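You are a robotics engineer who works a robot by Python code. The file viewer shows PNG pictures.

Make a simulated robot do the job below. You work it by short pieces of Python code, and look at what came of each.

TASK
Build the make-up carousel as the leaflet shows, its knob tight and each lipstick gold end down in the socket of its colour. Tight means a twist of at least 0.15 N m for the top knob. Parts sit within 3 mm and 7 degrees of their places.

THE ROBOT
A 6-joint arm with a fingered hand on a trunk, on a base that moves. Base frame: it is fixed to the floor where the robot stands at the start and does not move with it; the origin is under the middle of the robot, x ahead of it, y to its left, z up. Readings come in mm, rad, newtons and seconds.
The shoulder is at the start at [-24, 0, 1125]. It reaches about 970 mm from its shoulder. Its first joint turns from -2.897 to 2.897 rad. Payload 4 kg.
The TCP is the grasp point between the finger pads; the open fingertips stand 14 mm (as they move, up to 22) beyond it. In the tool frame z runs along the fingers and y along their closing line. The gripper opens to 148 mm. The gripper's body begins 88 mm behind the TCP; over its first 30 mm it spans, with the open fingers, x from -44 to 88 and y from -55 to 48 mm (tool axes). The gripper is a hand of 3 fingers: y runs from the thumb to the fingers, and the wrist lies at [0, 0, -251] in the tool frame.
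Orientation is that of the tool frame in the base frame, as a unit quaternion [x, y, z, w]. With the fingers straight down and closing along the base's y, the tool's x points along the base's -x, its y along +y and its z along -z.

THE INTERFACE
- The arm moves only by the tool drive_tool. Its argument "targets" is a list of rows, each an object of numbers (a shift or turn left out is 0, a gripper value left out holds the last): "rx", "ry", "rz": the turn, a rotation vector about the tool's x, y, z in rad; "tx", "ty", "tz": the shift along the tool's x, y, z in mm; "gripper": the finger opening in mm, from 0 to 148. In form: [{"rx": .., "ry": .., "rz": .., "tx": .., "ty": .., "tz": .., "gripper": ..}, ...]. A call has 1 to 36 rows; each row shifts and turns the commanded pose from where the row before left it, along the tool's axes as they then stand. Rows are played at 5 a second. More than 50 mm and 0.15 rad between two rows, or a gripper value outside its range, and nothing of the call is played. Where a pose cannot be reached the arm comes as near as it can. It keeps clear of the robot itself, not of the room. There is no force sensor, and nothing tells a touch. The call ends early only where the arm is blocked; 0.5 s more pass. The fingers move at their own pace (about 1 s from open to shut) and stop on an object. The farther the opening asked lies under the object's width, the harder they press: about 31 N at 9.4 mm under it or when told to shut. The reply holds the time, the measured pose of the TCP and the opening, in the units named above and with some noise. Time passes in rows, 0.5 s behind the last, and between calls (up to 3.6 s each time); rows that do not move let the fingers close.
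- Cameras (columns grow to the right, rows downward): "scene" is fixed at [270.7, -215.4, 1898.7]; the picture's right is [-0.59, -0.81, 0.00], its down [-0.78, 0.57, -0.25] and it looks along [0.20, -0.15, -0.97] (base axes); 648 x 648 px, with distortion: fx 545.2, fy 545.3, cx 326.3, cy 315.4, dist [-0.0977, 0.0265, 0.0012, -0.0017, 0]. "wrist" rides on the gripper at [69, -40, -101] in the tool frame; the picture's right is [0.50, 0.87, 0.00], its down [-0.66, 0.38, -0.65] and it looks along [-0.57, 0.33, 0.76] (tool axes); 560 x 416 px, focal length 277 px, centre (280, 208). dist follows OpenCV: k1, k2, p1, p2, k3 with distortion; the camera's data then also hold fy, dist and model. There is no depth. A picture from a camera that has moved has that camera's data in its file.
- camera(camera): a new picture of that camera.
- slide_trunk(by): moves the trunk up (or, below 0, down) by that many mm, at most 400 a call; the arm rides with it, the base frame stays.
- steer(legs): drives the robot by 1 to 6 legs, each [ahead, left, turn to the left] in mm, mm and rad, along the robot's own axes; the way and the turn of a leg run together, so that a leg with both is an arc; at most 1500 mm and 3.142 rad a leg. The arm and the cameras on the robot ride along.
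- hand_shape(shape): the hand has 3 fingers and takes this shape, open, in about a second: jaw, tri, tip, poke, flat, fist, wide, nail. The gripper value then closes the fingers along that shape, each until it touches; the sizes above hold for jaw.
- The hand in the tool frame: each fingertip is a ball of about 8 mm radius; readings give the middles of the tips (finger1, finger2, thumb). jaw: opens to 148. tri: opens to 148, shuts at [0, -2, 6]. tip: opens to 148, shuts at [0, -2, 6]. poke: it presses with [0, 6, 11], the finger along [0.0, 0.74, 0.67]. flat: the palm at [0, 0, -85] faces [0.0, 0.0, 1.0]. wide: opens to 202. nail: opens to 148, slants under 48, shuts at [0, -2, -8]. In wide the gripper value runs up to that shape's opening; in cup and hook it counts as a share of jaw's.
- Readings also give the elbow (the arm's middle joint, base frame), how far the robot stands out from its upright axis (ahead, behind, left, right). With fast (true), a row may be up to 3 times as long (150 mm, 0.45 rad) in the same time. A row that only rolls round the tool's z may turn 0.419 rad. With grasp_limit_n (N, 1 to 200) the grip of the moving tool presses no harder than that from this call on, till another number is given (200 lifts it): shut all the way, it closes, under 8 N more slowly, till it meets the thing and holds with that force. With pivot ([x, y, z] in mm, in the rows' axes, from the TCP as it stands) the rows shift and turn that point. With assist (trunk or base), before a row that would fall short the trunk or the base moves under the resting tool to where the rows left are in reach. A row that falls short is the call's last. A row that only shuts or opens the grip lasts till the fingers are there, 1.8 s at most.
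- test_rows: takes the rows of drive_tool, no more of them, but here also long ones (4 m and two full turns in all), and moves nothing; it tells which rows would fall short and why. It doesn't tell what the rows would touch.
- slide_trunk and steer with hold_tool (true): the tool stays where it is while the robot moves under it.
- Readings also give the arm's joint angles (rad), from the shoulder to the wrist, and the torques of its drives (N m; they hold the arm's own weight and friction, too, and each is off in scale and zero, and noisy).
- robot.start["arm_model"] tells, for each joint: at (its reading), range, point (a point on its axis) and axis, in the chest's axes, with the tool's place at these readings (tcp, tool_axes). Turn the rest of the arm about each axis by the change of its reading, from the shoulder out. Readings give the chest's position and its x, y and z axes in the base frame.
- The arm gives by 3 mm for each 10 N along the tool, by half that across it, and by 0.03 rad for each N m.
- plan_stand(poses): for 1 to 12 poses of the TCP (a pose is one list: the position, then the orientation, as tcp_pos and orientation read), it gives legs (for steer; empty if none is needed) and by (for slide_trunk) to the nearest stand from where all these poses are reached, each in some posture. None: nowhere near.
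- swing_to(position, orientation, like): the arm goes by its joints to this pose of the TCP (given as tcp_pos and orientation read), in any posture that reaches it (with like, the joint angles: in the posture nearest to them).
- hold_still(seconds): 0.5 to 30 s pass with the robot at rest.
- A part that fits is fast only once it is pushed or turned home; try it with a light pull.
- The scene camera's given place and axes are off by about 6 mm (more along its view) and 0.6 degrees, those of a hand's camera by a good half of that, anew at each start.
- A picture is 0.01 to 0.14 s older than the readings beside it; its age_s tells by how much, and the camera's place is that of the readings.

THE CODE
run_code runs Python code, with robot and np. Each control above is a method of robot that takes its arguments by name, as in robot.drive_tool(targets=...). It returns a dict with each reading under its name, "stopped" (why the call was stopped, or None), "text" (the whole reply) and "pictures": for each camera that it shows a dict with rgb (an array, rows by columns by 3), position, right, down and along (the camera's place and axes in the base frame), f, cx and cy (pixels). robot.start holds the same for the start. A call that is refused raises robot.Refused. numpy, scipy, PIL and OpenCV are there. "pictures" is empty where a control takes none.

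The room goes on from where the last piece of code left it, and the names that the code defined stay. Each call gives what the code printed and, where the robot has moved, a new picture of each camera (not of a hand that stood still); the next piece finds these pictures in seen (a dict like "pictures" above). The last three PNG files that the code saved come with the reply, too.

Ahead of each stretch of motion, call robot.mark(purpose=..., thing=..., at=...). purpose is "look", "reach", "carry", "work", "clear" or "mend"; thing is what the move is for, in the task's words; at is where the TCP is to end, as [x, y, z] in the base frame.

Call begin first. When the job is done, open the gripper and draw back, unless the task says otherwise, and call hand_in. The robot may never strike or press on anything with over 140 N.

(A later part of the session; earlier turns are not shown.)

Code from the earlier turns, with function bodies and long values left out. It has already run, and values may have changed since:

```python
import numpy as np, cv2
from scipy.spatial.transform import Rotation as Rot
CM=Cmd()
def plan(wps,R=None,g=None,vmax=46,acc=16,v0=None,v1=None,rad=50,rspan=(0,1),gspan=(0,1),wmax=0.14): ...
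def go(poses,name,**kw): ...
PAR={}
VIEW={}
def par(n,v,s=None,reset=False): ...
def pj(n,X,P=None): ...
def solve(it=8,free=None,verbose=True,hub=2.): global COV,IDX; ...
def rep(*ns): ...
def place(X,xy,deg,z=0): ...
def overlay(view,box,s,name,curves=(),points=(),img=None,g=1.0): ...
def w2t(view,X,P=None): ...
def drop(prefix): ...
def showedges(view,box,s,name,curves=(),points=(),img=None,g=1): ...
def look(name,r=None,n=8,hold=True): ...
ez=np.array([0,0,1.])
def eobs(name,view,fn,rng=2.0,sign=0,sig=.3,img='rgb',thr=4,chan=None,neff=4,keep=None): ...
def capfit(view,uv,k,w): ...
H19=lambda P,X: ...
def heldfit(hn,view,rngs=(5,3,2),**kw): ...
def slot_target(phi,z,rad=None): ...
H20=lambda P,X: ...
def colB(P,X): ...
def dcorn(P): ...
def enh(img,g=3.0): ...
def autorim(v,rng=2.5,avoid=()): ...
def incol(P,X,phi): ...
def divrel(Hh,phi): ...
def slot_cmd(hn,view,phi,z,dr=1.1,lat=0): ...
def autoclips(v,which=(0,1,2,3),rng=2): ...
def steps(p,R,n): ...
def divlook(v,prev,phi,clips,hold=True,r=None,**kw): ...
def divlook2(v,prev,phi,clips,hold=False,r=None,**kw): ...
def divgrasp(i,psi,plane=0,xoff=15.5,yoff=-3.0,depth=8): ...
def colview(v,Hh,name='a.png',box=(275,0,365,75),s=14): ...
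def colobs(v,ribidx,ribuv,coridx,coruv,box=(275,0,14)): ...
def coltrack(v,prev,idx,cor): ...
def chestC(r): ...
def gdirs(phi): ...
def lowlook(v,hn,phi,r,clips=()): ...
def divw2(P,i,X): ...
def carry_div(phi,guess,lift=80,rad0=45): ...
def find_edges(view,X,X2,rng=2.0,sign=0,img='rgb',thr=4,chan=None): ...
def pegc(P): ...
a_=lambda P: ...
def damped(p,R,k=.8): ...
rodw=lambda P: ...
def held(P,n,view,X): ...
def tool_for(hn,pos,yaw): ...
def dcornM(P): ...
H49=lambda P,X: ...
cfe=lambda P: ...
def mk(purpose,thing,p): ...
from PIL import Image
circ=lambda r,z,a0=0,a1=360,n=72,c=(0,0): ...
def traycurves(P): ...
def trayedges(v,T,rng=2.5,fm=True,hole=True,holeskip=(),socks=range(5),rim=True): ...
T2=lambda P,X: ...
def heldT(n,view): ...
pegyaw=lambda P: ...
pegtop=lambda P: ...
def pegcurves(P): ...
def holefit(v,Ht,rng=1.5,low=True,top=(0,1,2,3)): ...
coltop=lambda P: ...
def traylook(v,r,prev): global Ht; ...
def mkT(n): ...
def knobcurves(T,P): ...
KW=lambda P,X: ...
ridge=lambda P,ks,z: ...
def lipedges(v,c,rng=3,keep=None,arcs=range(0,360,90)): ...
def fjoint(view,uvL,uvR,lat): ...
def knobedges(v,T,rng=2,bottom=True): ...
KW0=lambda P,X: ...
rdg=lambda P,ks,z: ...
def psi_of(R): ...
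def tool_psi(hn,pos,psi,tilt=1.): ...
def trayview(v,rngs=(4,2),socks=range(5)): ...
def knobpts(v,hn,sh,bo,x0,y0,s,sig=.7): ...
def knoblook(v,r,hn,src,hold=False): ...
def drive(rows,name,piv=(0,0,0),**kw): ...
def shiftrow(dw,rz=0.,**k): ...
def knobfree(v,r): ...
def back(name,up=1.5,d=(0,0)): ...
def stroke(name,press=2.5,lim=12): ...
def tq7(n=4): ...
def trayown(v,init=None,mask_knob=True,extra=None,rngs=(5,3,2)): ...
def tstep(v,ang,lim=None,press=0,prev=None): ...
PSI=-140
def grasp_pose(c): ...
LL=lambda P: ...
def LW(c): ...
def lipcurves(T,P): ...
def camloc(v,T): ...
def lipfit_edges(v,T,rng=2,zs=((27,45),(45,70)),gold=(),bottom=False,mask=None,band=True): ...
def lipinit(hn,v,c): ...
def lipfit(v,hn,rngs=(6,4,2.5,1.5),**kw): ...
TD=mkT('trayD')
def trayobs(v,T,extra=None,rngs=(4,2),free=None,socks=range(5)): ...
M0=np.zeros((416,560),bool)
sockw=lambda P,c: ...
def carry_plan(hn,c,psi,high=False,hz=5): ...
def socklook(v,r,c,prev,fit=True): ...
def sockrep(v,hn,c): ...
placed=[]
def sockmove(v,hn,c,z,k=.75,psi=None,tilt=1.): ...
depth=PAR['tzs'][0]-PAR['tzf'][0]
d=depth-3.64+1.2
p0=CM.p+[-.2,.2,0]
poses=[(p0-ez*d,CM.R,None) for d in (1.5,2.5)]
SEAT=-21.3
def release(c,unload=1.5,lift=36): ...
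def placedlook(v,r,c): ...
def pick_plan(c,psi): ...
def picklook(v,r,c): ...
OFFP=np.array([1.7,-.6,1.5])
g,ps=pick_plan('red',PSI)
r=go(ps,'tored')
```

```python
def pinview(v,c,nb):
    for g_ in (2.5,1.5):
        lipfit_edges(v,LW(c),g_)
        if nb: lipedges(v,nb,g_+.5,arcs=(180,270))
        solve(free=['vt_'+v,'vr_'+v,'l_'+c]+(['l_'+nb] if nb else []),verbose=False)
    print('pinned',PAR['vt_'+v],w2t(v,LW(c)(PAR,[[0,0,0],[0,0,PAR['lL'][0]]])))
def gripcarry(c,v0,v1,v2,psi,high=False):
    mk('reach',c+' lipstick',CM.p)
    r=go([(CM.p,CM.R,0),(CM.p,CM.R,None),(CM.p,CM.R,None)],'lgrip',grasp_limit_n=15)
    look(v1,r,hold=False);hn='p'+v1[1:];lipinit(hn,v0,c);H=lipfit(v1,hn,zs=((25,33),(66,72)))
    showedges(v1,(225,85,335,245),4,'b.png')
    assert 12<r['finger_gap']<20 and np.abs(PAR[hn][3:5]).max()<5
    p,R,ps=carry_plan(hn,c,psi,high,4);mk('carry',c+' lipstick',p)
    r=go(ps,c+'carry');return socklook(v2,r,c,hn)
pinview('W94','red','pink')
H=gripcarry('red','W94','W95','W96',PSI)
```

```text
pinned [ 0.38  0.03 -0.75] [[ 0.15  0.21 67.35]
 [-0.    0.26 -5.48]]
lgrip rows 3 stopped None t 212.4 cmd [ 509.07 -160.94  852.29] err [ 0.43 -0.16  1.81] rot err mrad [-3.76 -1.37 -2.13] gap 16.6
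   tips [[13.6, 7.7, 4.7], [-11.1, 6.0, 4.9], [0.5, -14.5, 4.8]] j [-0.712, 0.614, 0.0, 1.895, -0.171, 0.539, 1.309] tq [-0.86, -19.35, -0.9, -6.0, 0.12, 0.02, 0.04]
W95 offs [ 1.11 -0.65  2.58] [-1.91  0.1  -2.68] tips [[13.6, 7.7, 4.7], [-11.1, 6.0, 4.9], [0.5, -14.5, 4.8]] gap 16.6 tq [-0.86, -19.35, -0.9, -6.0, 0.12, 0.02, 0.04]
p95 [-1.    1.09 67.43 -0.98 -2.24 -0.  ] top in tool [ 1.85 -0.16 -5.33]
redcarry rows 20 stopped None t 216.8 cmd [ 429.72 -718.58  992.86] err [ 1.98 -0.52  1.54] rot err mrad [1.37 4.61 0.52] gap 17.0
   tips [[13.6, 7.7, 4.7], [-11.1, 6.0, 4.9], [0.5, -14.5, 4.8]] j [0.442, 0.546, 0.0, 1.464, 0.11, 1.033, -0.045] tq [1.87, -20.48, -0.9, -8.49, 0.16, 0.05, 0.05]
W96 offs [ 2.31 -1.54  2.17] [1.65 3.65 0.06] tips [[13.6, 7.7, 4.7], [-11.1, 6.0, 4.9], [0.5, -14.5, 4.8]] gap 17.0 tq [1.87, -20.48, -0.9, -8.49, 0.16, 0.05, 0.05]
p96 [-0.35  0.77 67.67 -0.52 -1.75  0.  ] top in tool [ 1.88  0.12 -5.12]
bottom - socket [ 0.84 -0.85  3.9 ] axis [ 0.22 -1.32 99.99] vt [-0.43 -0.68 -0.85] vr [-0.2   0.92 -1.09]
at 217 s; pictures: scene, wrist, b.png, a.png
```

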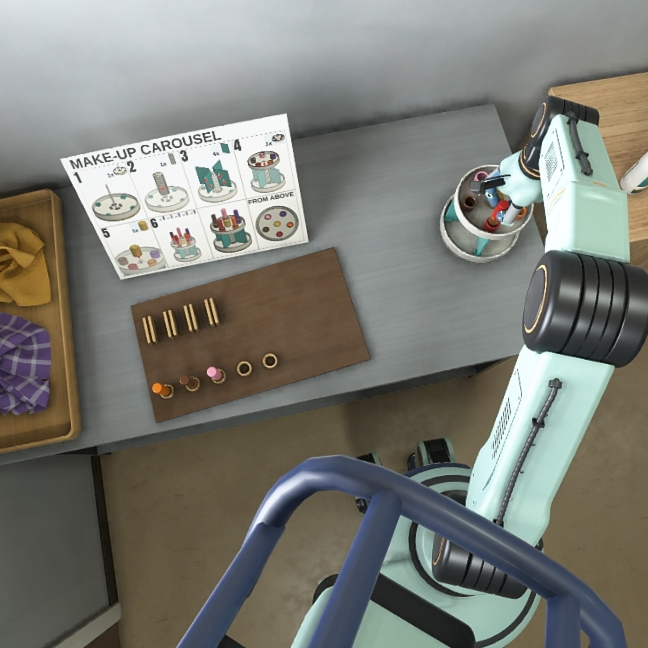

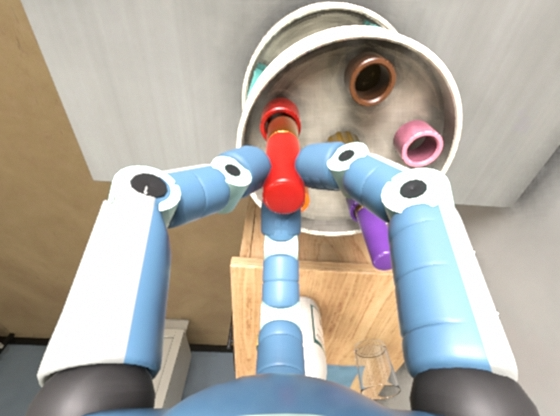

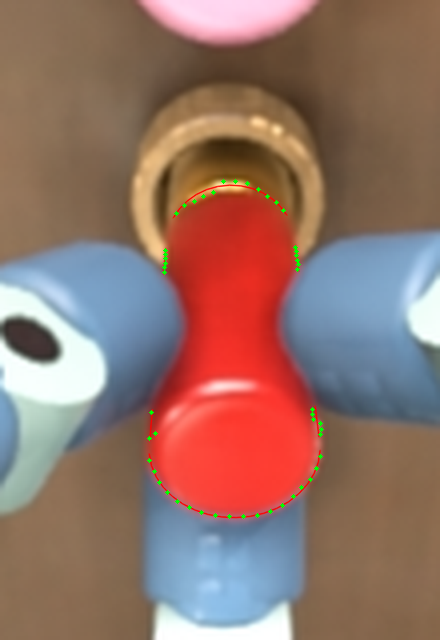

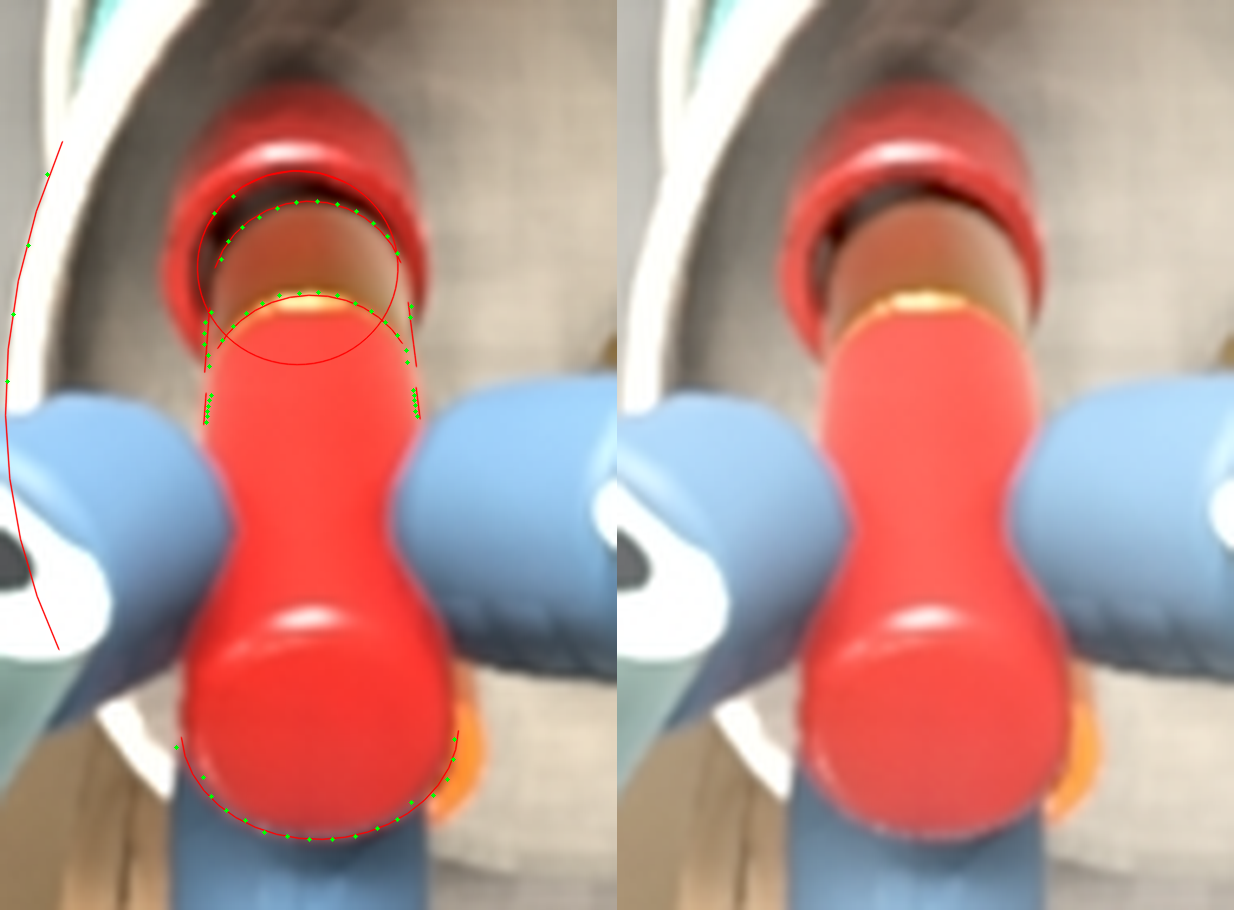

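```python
def relnow(v,hn,c): return heldT(hn,v)(PAR,[[0,0,0]])[0]-sockw(PAR,c)
def centre(v,hn,c,vn,z=.8,k=.9):
    e=relnow(v,hn,c);p=CM.p-e*[k,k,1]+ez*z
    mk('carry',c+' lipstick',p);r=go(steps(p,CM.R,2),c+'low');return socklook(vn,r,c,hn)
H=centre('W96','p96','red','W97')
```

```text
redlow rows 2 stopped None t 217.4 cmd [ 428.97 -717.81  989.76] err [ 2.43 -1.49  3.14] rot err mrad [1.37 4.61 0.52] gap 17.0
   tips [[13.6, 7.7, 4.7], [-11.1, 6.0, 4.9], [0.5, -14.5, 4.8]] j [0.44, 0.545, 0.0, 1.475, 0.112, 1.025, -0.045] tq [1.81, -21.19, -0.68, -8.01, 0.18, 0.06, 0.05]
W97 offs [ 2.97 -1.82  2.28] [ 1.46  3.5  -0.03] tips [[13.6, 7.7, 4.7], [-11.1, 6.0, 4.9], [0.5, -14.5, 4.8]] gap 17.0 tq [1.81, -21.19, -0.68, -8.01, 0.18, 0.06, 0.05]
p97 [ 0.29  0.12 67.77  0.52 -1.31 -0.  ] top in tool [ 1.95  0.78 -5.03]
bottom - socket [0.51 1.35 1.49] axis [ 0.86 -3.19 99.95] vt [-0.69  0.13 -0.2 ] vr [-0.09  1.76 -0.37]
at 217 s; pictures: scene, wrist, a.png
```

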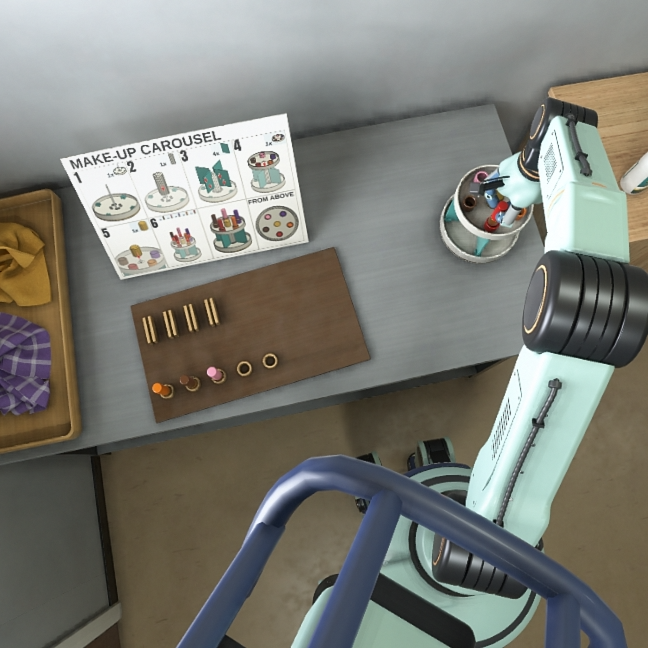

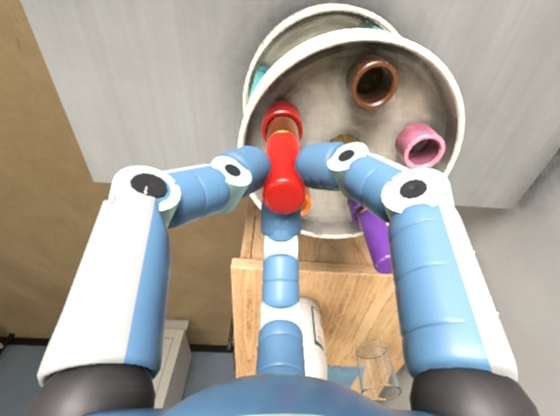

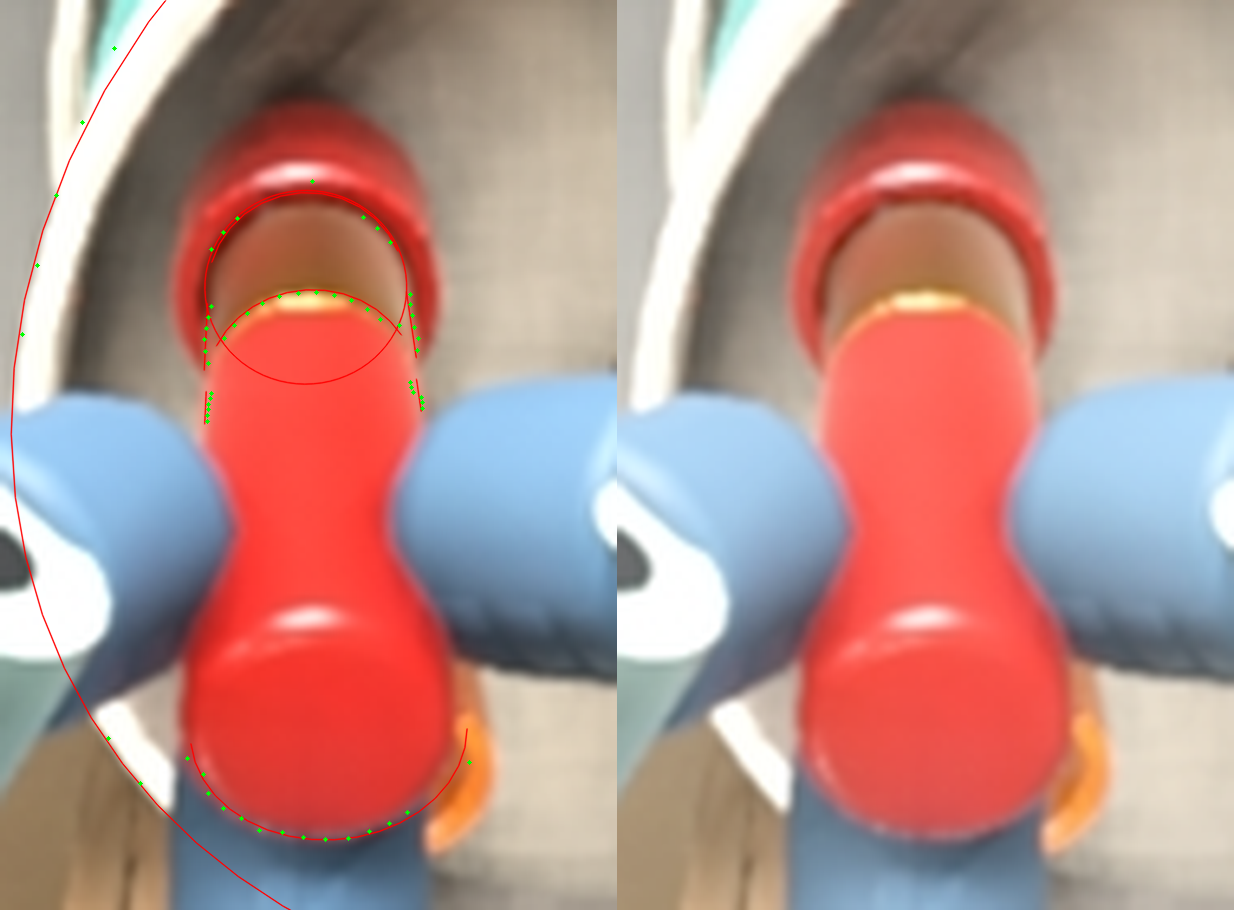

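```python
drop('W97 ls');PAR['p97'][:]=PAR['p96']
def centre(v,hn,c,vn,z=1.,k=.9):
    e=relnow(v,hn,c);p=CM.p-e*[k,k,1]+ez*z
    mk('carry',c+' lipstick',p);r=go(steps(p,CM.R,2),c+'low');return socklook(vn,r,c,hn,fit=False)
def sockrep(v,hn,c):
    H=heldT(hn,v);s=sockw(PAR,c)
    print('bottom - socket',H(PAR,[[0,0,0]])[0]-s,'axis',(H(PAR,[[0,0,100]])-H(PAR,[[0,0,0]]))[0],'vt',PAR['vt_'+v],'vr',PAR['vr_'+v])
    showedges(v,(245,90,322,225),6.5,'a.png',[circ(PAR['tsi'][0],0)+s,H(PAR,circ(PAR['lrg'][0],PAR['lzb'][0])),H(PAR,circ(PAR['lr'][0],PAR['lL'][0]))]);a=np.array(Image.open('a.png'))
    Image.fromarray(np.hstack([a,overlay(v,(245,90,322,225),6.5,None,g=.75)])).save('a.png')
sockrep('W97','p96','red')
```

```text
bottom - socket [0.44 0.44 1.56] axis [ 0.29 -1.31 99.99] vt [-0.69  0.13 -0.2 ] vr [-0.09  1.76 -0.37]
at 217 s; pictures: a.png
```

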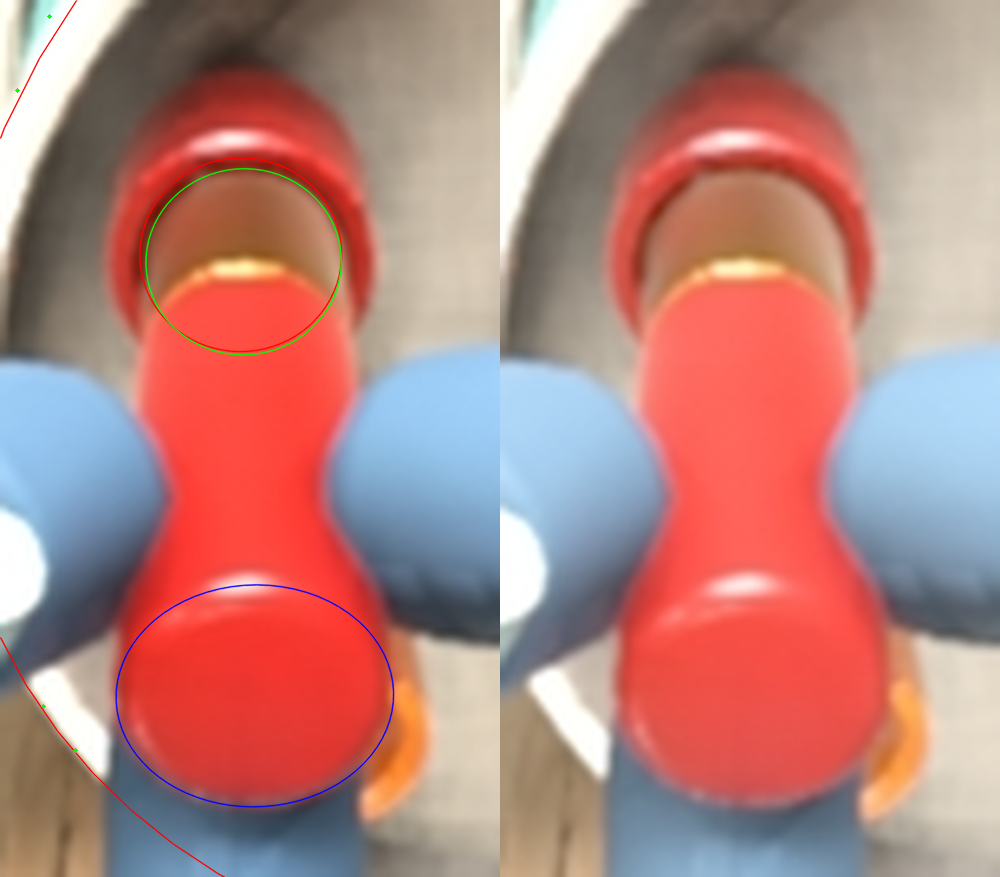

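```python
def startin(c,d,vn,hn,dz):
    p0=CM.p+[d[0],d[1],0]
    poses=[(p0-ez*z,CM.R,None) for z in (.3,dz*.42,dz)]
    mk('carry',c+' lipstick',poses[-1][0]);r=go(poses,c+'in');return socklook(vn,r,c,hn,fit=False)
def seat(v,hn,c,vn):
    e=relnow(v,hn,c);d=e[2]-SEAT+1.2;p0=CM.p-e*[.5,.5,0]+[-.35,.2,0]
    poses=[(CM.p+(p0-ez*d-CM.p)*f,CM.R,None) for f in (.22,.55,.84,1)]
    mk('carry',c+' lipstick',poses[-1][0]);r=go(poses,c+'seat');return socklook(vn,r,c,hn,fit=False)
H=startin('red',(-.55,-.5),'W98','p96',6.5)
```

```text
redin rows 3 stopped None t 218.3 cmd [ 428.42 -718.31  983.26] err [2.28 0.71 0.94] rot err mrad [1.37 4.61 0.52] gap 16.3
   tips [[13.6, 7.7, 4.7], [-11.1, 6.0, 4.9], [0.5, -14.5, 4.8]] j [0.442, 0.552, 0.0, 1.484, 0.112, 1.007, -0.049] tq [1.28, -21.21, -0.92, -7.96, 0.19, 0.15, 0.09]
W98 offs [ 1.36 -0.37  1.18] [ 0.21  4.13 -0.75] tips [[13.6, 7.7, 4.7], [-11.1, 6.0, 4.9], [0.5, -14.5, 4.8]] gap 16.3 tq [1.28, -21.21, -0.92, -7.96, 0.19, 0.15, 0.09]
bottom - socket [-1.23 -0.11 -5.48] axis [ 0.24 -1.11 99.99] vt [-0.23 -1.23  0.36] vr [-0.82  0.6  -1.28]
at 218 s; pictures: scene, wrist, a.png
```

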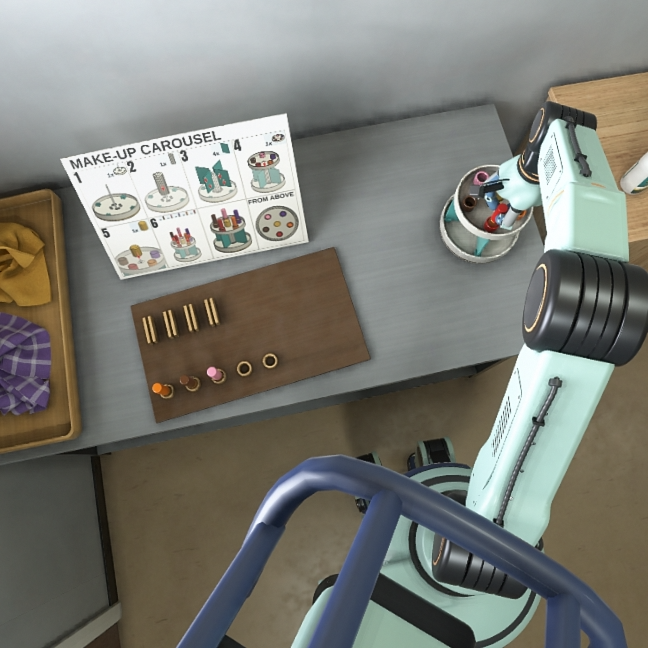

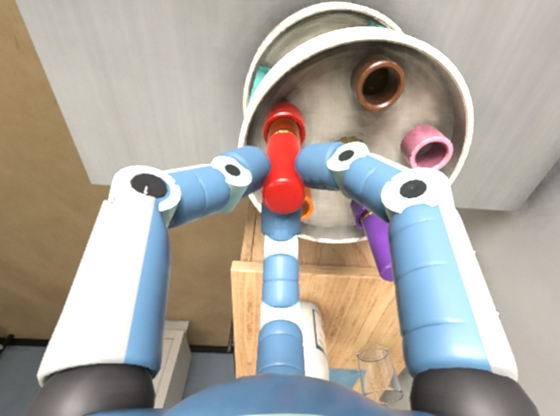

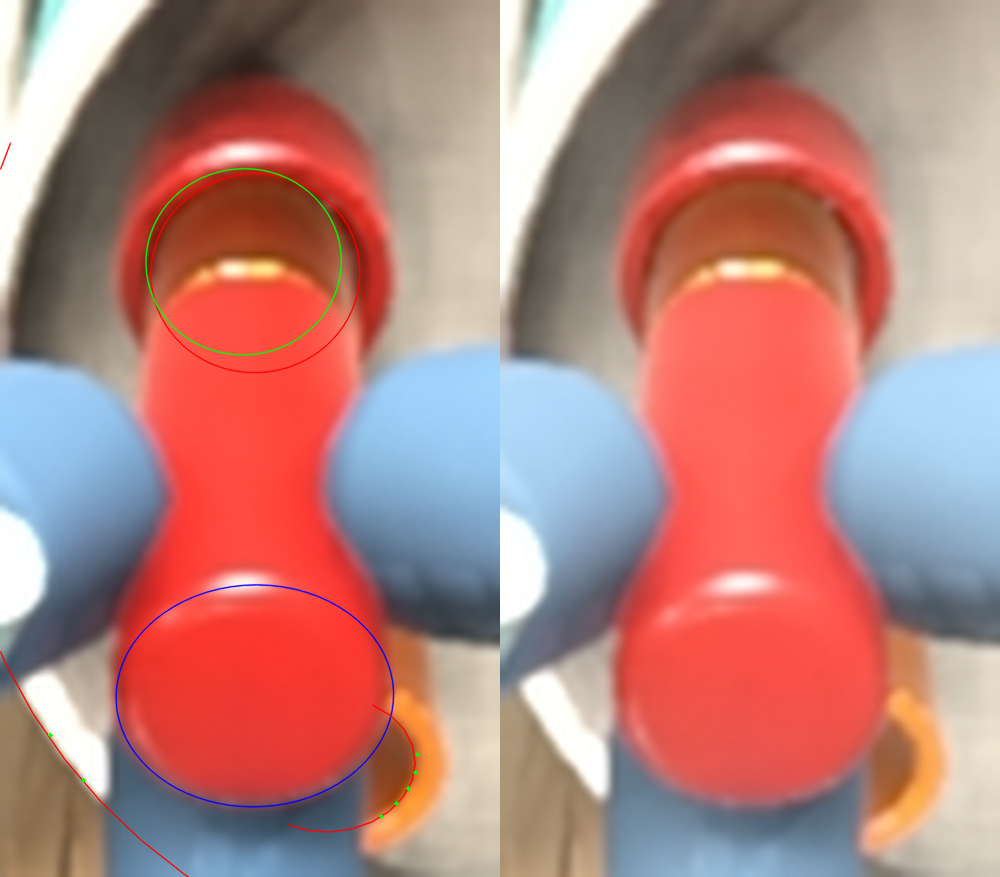

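```python
H=seat('W98','p96','red','W99')
```

```text
redseat rows 4 stopped None t 219.4 cmd [ 428.68 -718.06  966.24] err [ 1.12 -1.64  3.46] rot err mrad [ 0.17  2.1  -2.1 ] gap 16.9
   tips [[13.6, 7.7, 4.7], [-11.1, 6.0, 4.9], [-0.2, -14.4, 5.7]] j [0.442, 0.574, 0.0, 1.496, 0.115, 0.972, -0.052] tq [1.43, -18.06, -0.76, -6.62, 0.17, 0.19, 0.07]
W99 offs [ 1.53 -1.57  3.06] [-0.88  1.86 -1.59] tips [[13.6, 7.7, 4.7], [-11.1, 6.0, 4.9], [-0.2, -14.4, 5.7]] gap 16.9 tq [1.43, -18.06, -0.76, -6.62, 0.17, 0.19, 0.07]
bottom - socket [ -1.1   -0.2  -21.02] axis [ 0.09 -1.07 99.99] vt [-0.65 -0.34 -0.04] vr [-0.18  1.38 -1.82]
at 219 s; pictures: scene, wrist, a.png
```

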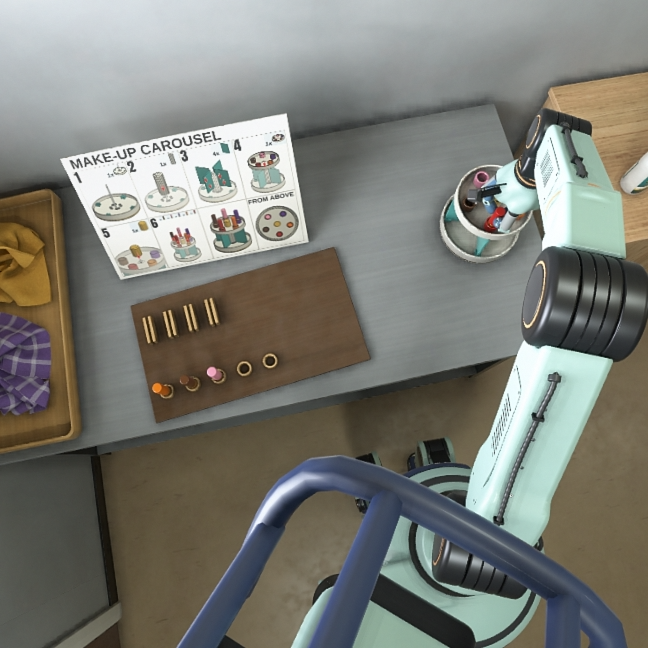

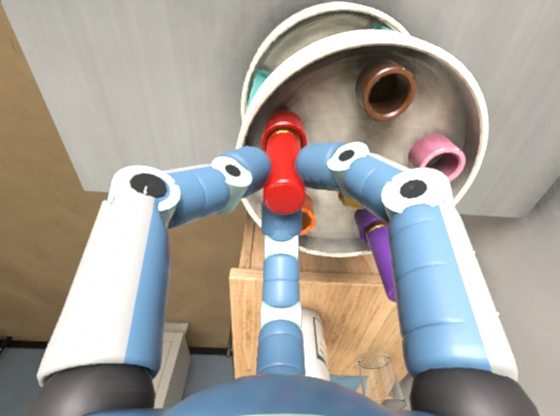

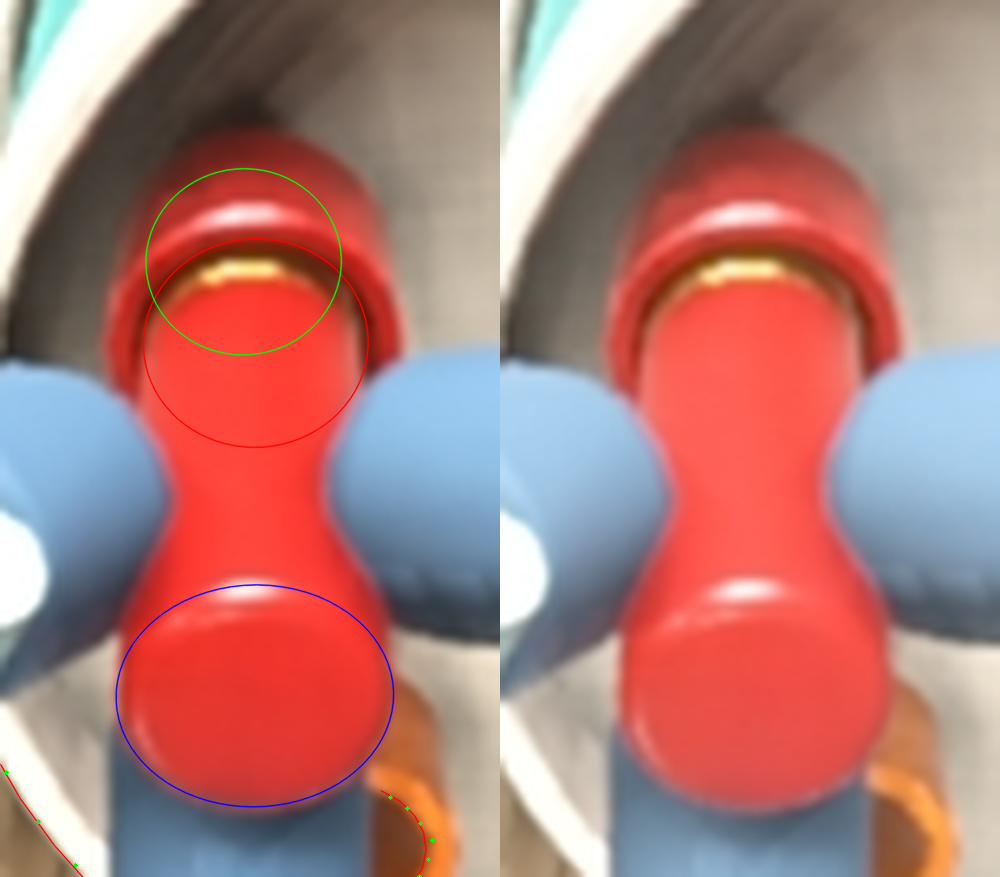

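```python
OFFP=np.array([1.5,-.5,1.7]);OFFC=np.array([1.6,-1.1,1.5]);DRC=Rot.from_rotvec([.0005,.003,0])
r=release('red');placedlook('W100',r,'red')
g,ps=pick_plan('pink',PSI)
mk('reach','pink lipstick',g)
r=go(ps,'topink');w=look('W101',r,hold=False);pinview('W101','pink','brown');showedges('W101',(225,30,335,245),4,'a.png')
```

```text
redrel rows 5 stopped None t 221.6 cmd [ 428.68 -718.06 1002.24] err [ 0.72 -0.24  0.56] rot err mrad [ 2.74  0.91 -2.1 ] gap 39.5
   tips [[24.8, 14.1, 5.7], [-22.7, 14.0, 6.1], [0.7, -27.8, 5.9]] j [0.443, 0.529, 0.0, 1.466, 0.11, 1.047, -0.045] tq [1.19, -20.65, -0.94, -8.49, 0.18, 0.2, 0.09]
W100 offs [ 0.9  -0.91  0.22] [ 1.41  1.71 -1.39] tips [[24.8, 14.1, 5.7], [-22.7, 14.0, 6.1], [0.7, -27.8, 5.9]] gap 39.5 tq [1.19, -20.65, -0.94, -8.49, 0.18, 0.2, 0.09]
topink rows 21 stopped None t 226.0 cmd [ 527.69 -109.37  852.09] err [ 1.01 -0.93  2.91] rot err mrad [-3.76 -1.37 -4.69] gap 39.5
   tips [[24.8, 14.1, 5.7], [-22.7, 14.0, 6.1], [0.7, -27.8, 5.9]] j [-0.798, 0.679, 0.0, 1.763, -0.168, 0.614, 1.386] tq [-0.86, -21.12, -0.82, -6.17, 0.05, -0.04, 0.09]
W101 offs [ 1.41 -0.91  2.47] [-3.2  -0.73 -4.88] tips [[24.8, 14.1, 5.7], [-22.7, 14.0, 6.1], [0.7, -27.8, 5.9]] gap 39.5 tq [-0.86, -21.12, -0.82, -6.17, 0.05, -0.04, 0.09]
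pinned [-0.16 -0.52 -0.83] [[ 0.84 -0.7  66.96]
 [ 0.76 -0.52 -5.86]]
at 226 s; pictures: scene, wrist, b.png, a.png
```

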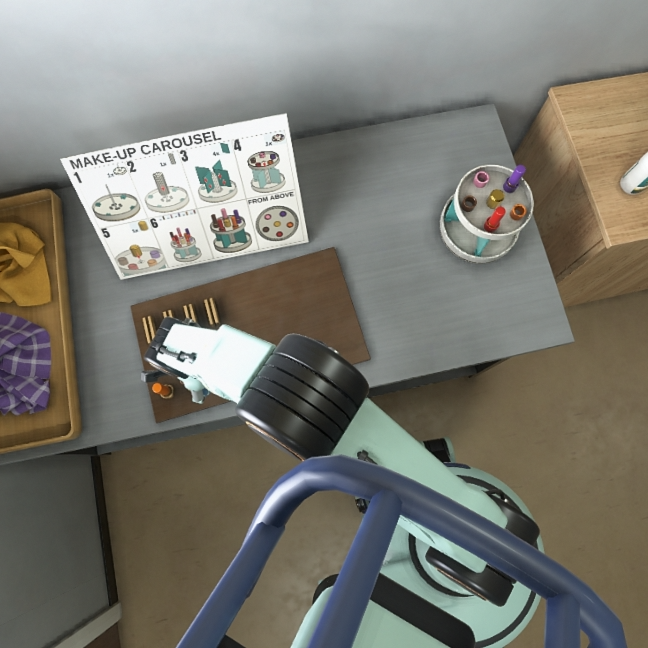

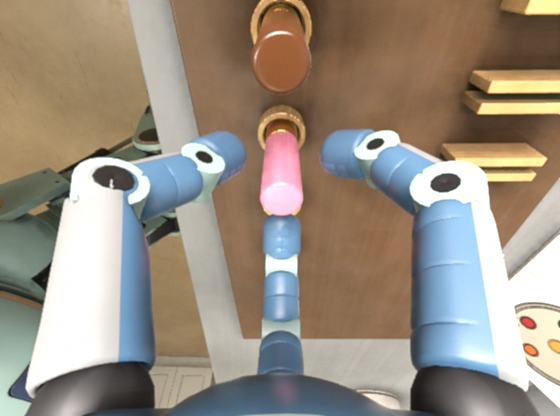

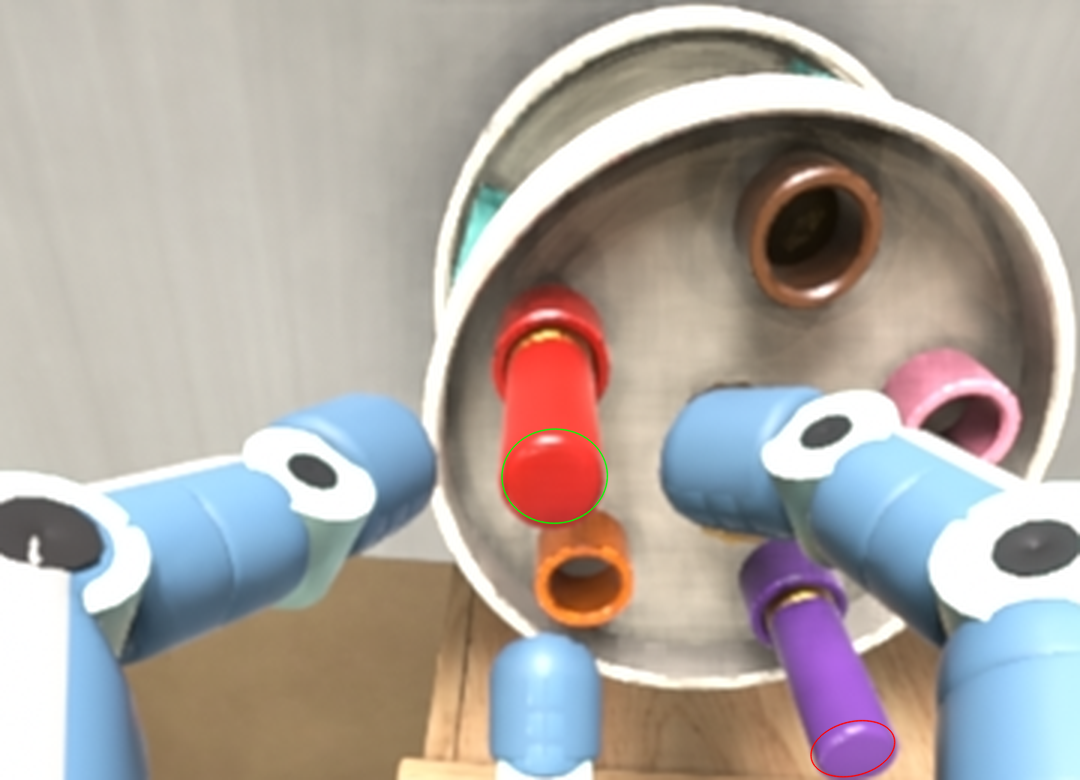

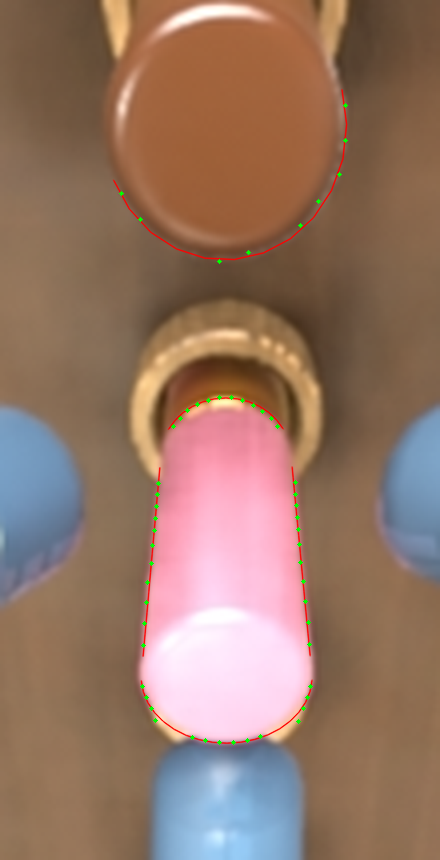

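```python
H=gripcarry('pink','W101','W102','W103',-128)
```

```text
lgrip rows 3 stopped None t 227.8 cmd [ 527.69 -109.37  852.09] err [ 1.01 -0.93  2.81] rot err mrad [-1.2  -2.56 -2.13] gap 14.8
   tips [[13.3, 6.9, 6.1], [-13.1, 7.1, 6.1], [-0.3, -14.4, 5.8]] j [-0.798, 0.679, 0.0, 1.765, -0.168, 0.613, 1.386] tq [-1.25, -20.8, -0.8, -6.61, 0.11, 0.06, 0.08]
W102 offs [ 1.46 -0.9   2.3 ] [-1.79 -1.75 -3.4 ] tips [[13.3, 6.9, 6.1], [-13.1, 7.1, 6.1], [-0.3, -14.4, 5.8]] gap 14.8 tq [-1.25, -20.8, -0.8, -6.61, 0.11, 0.06, 0.08]
p102 [ 0.24 -0.92 67.    0.91  0.3  -0.  ] top in tool [-0.15  0.24 -5.82]
pinkcarry rows 22 stopped None t 232.7 cmd [ 516.67 -764.77  992.  ] err [ 1.13 -0.83  2.2 ] rot err mrad [-0.86 -1.87 -0.82] gap 15.3
   tips [[12.2, 7.4, 5.3], [-13.1, 7.1, 6.1], [-0.3, -14.4, 5.8]] j [0.372, 0.785, 0.0, 1.004, 0.049, 1.21, -0.143] tq [1.84, -24.84, -0.8, -8.5, 0.16, -0.01, 0.03]
W103 offs [ 1.01 -1.39  2.54] [-0.75 -0.35 -1.18] tips [[12.2, 7.4, 5.3], [-13.1, 7.1, 6.1], [-0.3, -14.4, 5.8]] gap 15.3 tq [1.84, -24.84, -0.8, -8.5, 0.16, -0.01, 0.03]
p103 [ 1.45 -0.56 66.94  0.87  1.49  0.  ] top in tool [-0.45  0.54 -5.85]
bottom - socket [-0.35  0.17  4.32] axis [-1.74 -1.46 99.97] vt [-1.05 -0.19 -0.78] vr [ 0.   -0.54 -2.29]
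at 233 s; pictures: scene, wrist, b.png, a.png
```

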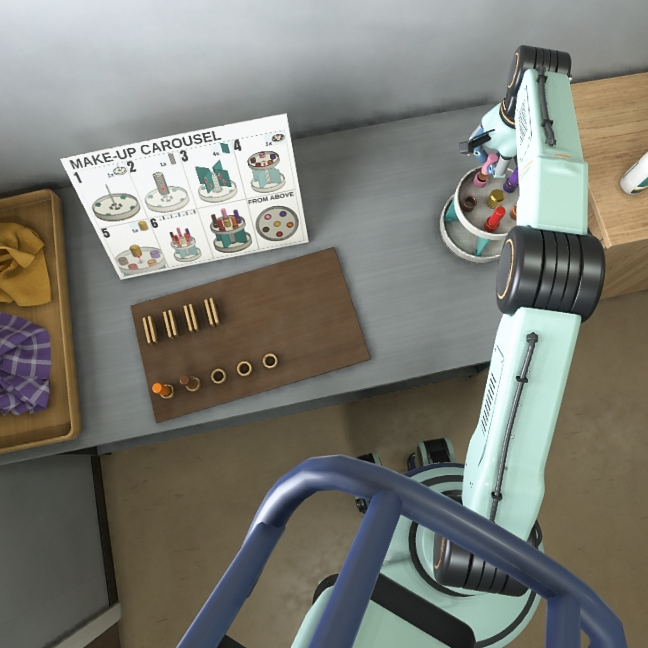

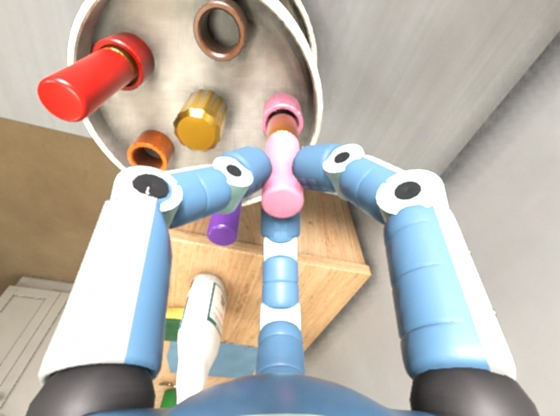

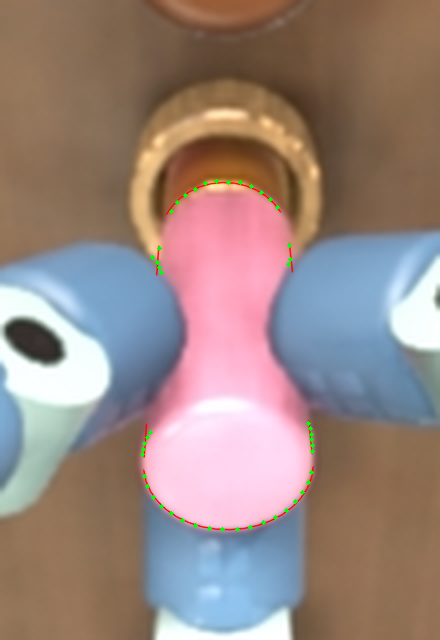

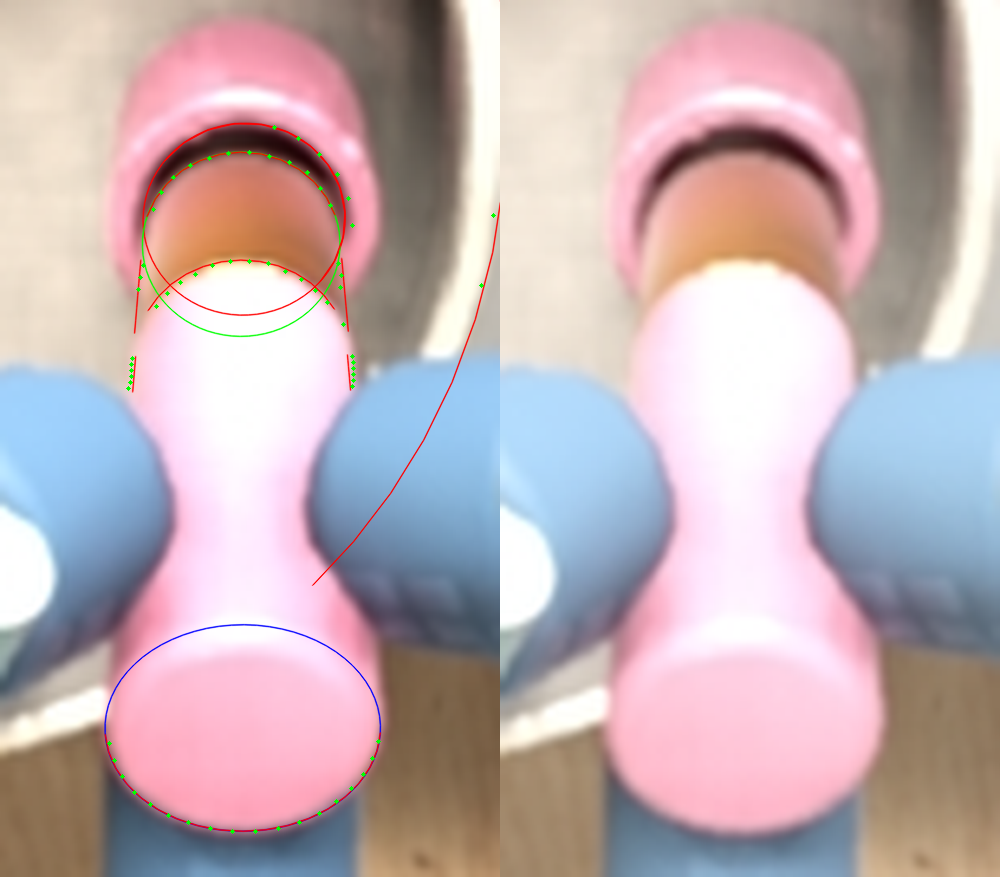

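```python
t0=VIEW['W103']['r']['joint torques'][1]
H=startin('pink',(.15,-.05),'W104','p103',9.8)
e=relnow('W104','p103','pink');t1=VIEW['W104']['r']['joint torques'][1]
if e[2]<-4.3 and t1-t0<1.5: H=seat('W104','p103','pink','W105')
```

```text
pinkin rows 3 stopped None t 233.5 cmd [ 516.82 -764.82  982.2 ] err [ 0.58 -0.58  2.  ] rot err mrad [-1.74 -0.08 -0.84] gap 14.7
   tips [[12.6, 7.1, 6.0], [-13.1, 7.1, 6.1], [-0.3, -14.4, 5.8]] j [0.37, 0.794, 0.0, 1.016, 0.049, 1.189, -0.143] tq [1.34, -25.46, -0.9, -8.42, 0.16, 0.01, 0.03]
W104 offs [ 1.6  -1.02  2.06] [-1.44 -0.81 -0.77] tips [[12.6, 7.1, 6.0], [-13.1, 7.1, 6.1], [-0.3, -14.4, 5.8]] gap 14.7 tq [1.34, -25.46, -0.9, -8.42, 0.16, 0.01, 0.03]
bottom - socket [-0.    0.11 -5.38] axis [-1.56 -1.39 99.98] vt [-1.32 -0.52 -0.2 ] vr [-0.01  1.64 -1.63]
pinkseat rows 4 stopped None t 234.5 cmd [ 516.47 -764.67  965.09] err [ 1.63 -2.03  5.41] rot err mrad [-2.66 -2.75 -0.83] gap 14.7
   tips [[12.6, 7.1, 6.0], [-13.1, 7.1, 6.1], [-0.3, -14.4, 5.8]] j [0.37, 0.808, 0.0, 1.033, 0.051, 1.155, -0.143] tq [1.31, -21.47, -0.61, -6.99, 0.16, 0.0, 0.08]
W105 offs [ 1.66 -2.13  4.68] [-2.81 -1.93 -1.85] tips [[12.6, 7.1, 6.0], [-13.1, 7.1, 6.1], [-0.3, -14.4, 5.8]] gap 14.7 tq [1.31, -21.47, -0.61, -6.99, 0.16, 0.0, 0.08]
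bottom - socket [ -0.02  -0.11 -19.43] axis [-1.67 -1.41 99.98] vt [-1.13  0.21  0.25] vr [ 1.64  1.69 -2.38]
at 235 s; pictures: scene, wrist, a.png
```

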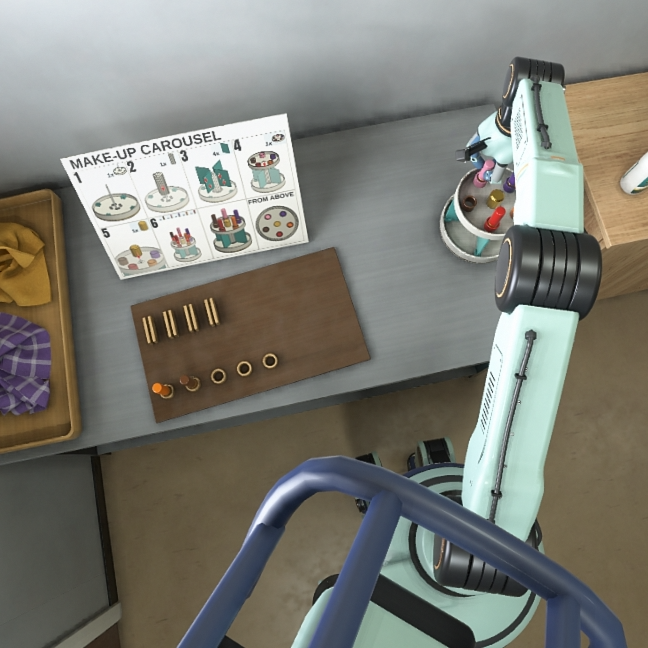

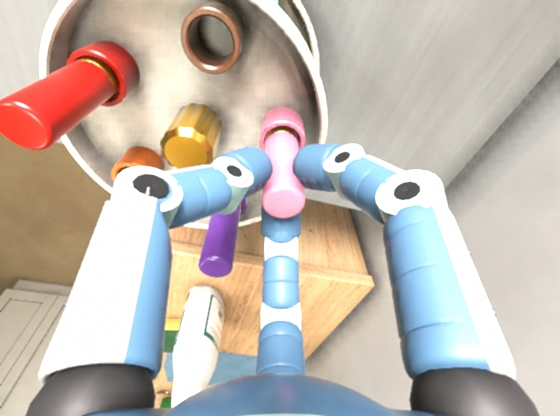

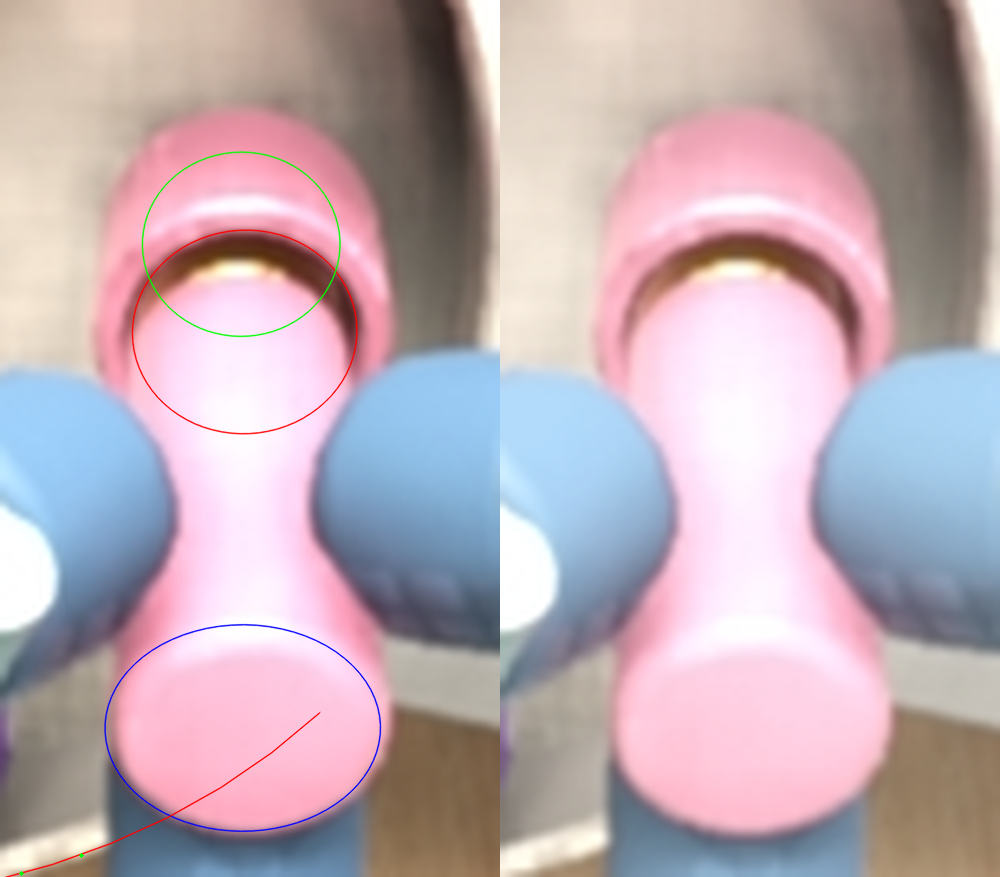

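```python
r=release('pink',unload=2.5,lift=37);placedlook('W106',r,'pink')
def topfit(v,c,arcs=(90,150,210)):
    n='top_'+c;par(n,[0,0,0],(1.2,1.2,3));T=lambda P,X:np.atleast_2d(np.array(X,float))+sockw(P,c)+[0,0,SEAT]+P[n]
    cl=camloc(v,T);az=np.degrees(np.arctan2(cl[1],cl[0]))
    for g_ in (3,2):
        for a0 in arcs:
            eobs(f'{v} top{c}{a0}',v,lambda P,a0=a0:T(P,circ(P['lr'][0],P['lL'][0],az+a0,az+a0+60,6)),g_,0,.4,neff=1.5,thr=5)
        solve(free=[n],verbose=False)
    rep(n)
for v,c in (('W93','purple'),('W100','purple'),('W105','purple'),('W103','purple'),('W100','red'),('W103','red'),('W106','red'),('W106','pink')): topfit(v,c)
showedges('W106',(0,0,400,260),3,'a.png')
```

```text
pinkrel rows 5 stopped None t 236.7 cmd [ 516.47 -764.67 1002.09] err [ 0.13 -0.83  3.11] rot err mrad [-1.74 -0.08 -0.84] gap 39.2
   tips [[23.7, 13.6, 5.8], [-24.1, 13.7, 5.8], [-0.2, -28.3, 5.7]] j [0.372, 0.775, 0.0, 0.993, 0.049, 1.23, -0.141] tq [1.43, -23.75, -0.66, -8.9, 0.09, 0.16, 0.09]
W106 offs [ 0.56 -0.87  2.92] [-2.54 -1.01 -2.11] tips [[23.7, 13.6, 5.8], [-24.1, 13.7, 5.8], [-0.2, -28.3, 5.7]] gap 39.2 tq [1.43, -23.75, -0.66, -8.9, 0.09, 0.16, 0.09]
top_purple [ 0.67 -0.74  0.78] +- [0.3  0.9  1.43]
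top_purple [ 0.61 -0.65  1.06] +- [0.12 0.33 0.37]
top_purple [ 0.63 -0.3   1.68] +- [0.11 0.26 0.24]
top_purple [ 0.59 -0.26  1.74] +- [0.11 0.25 0.23]
top_red [-0.8  -0.42  0.52] +- [0.32 0.88 1.45]
top_red [-0.76 -0.15  1.37] +- [0.18 0.12 0.23]
top_red [-0.78 -0.16  1.35] +- [0.17 0.1  0.22]
top_pink [-0.21  0.    1.01] +- [0.18 0.96 1.35]
at 237 s; pictures: scene, wrist, b.png, a.png
```

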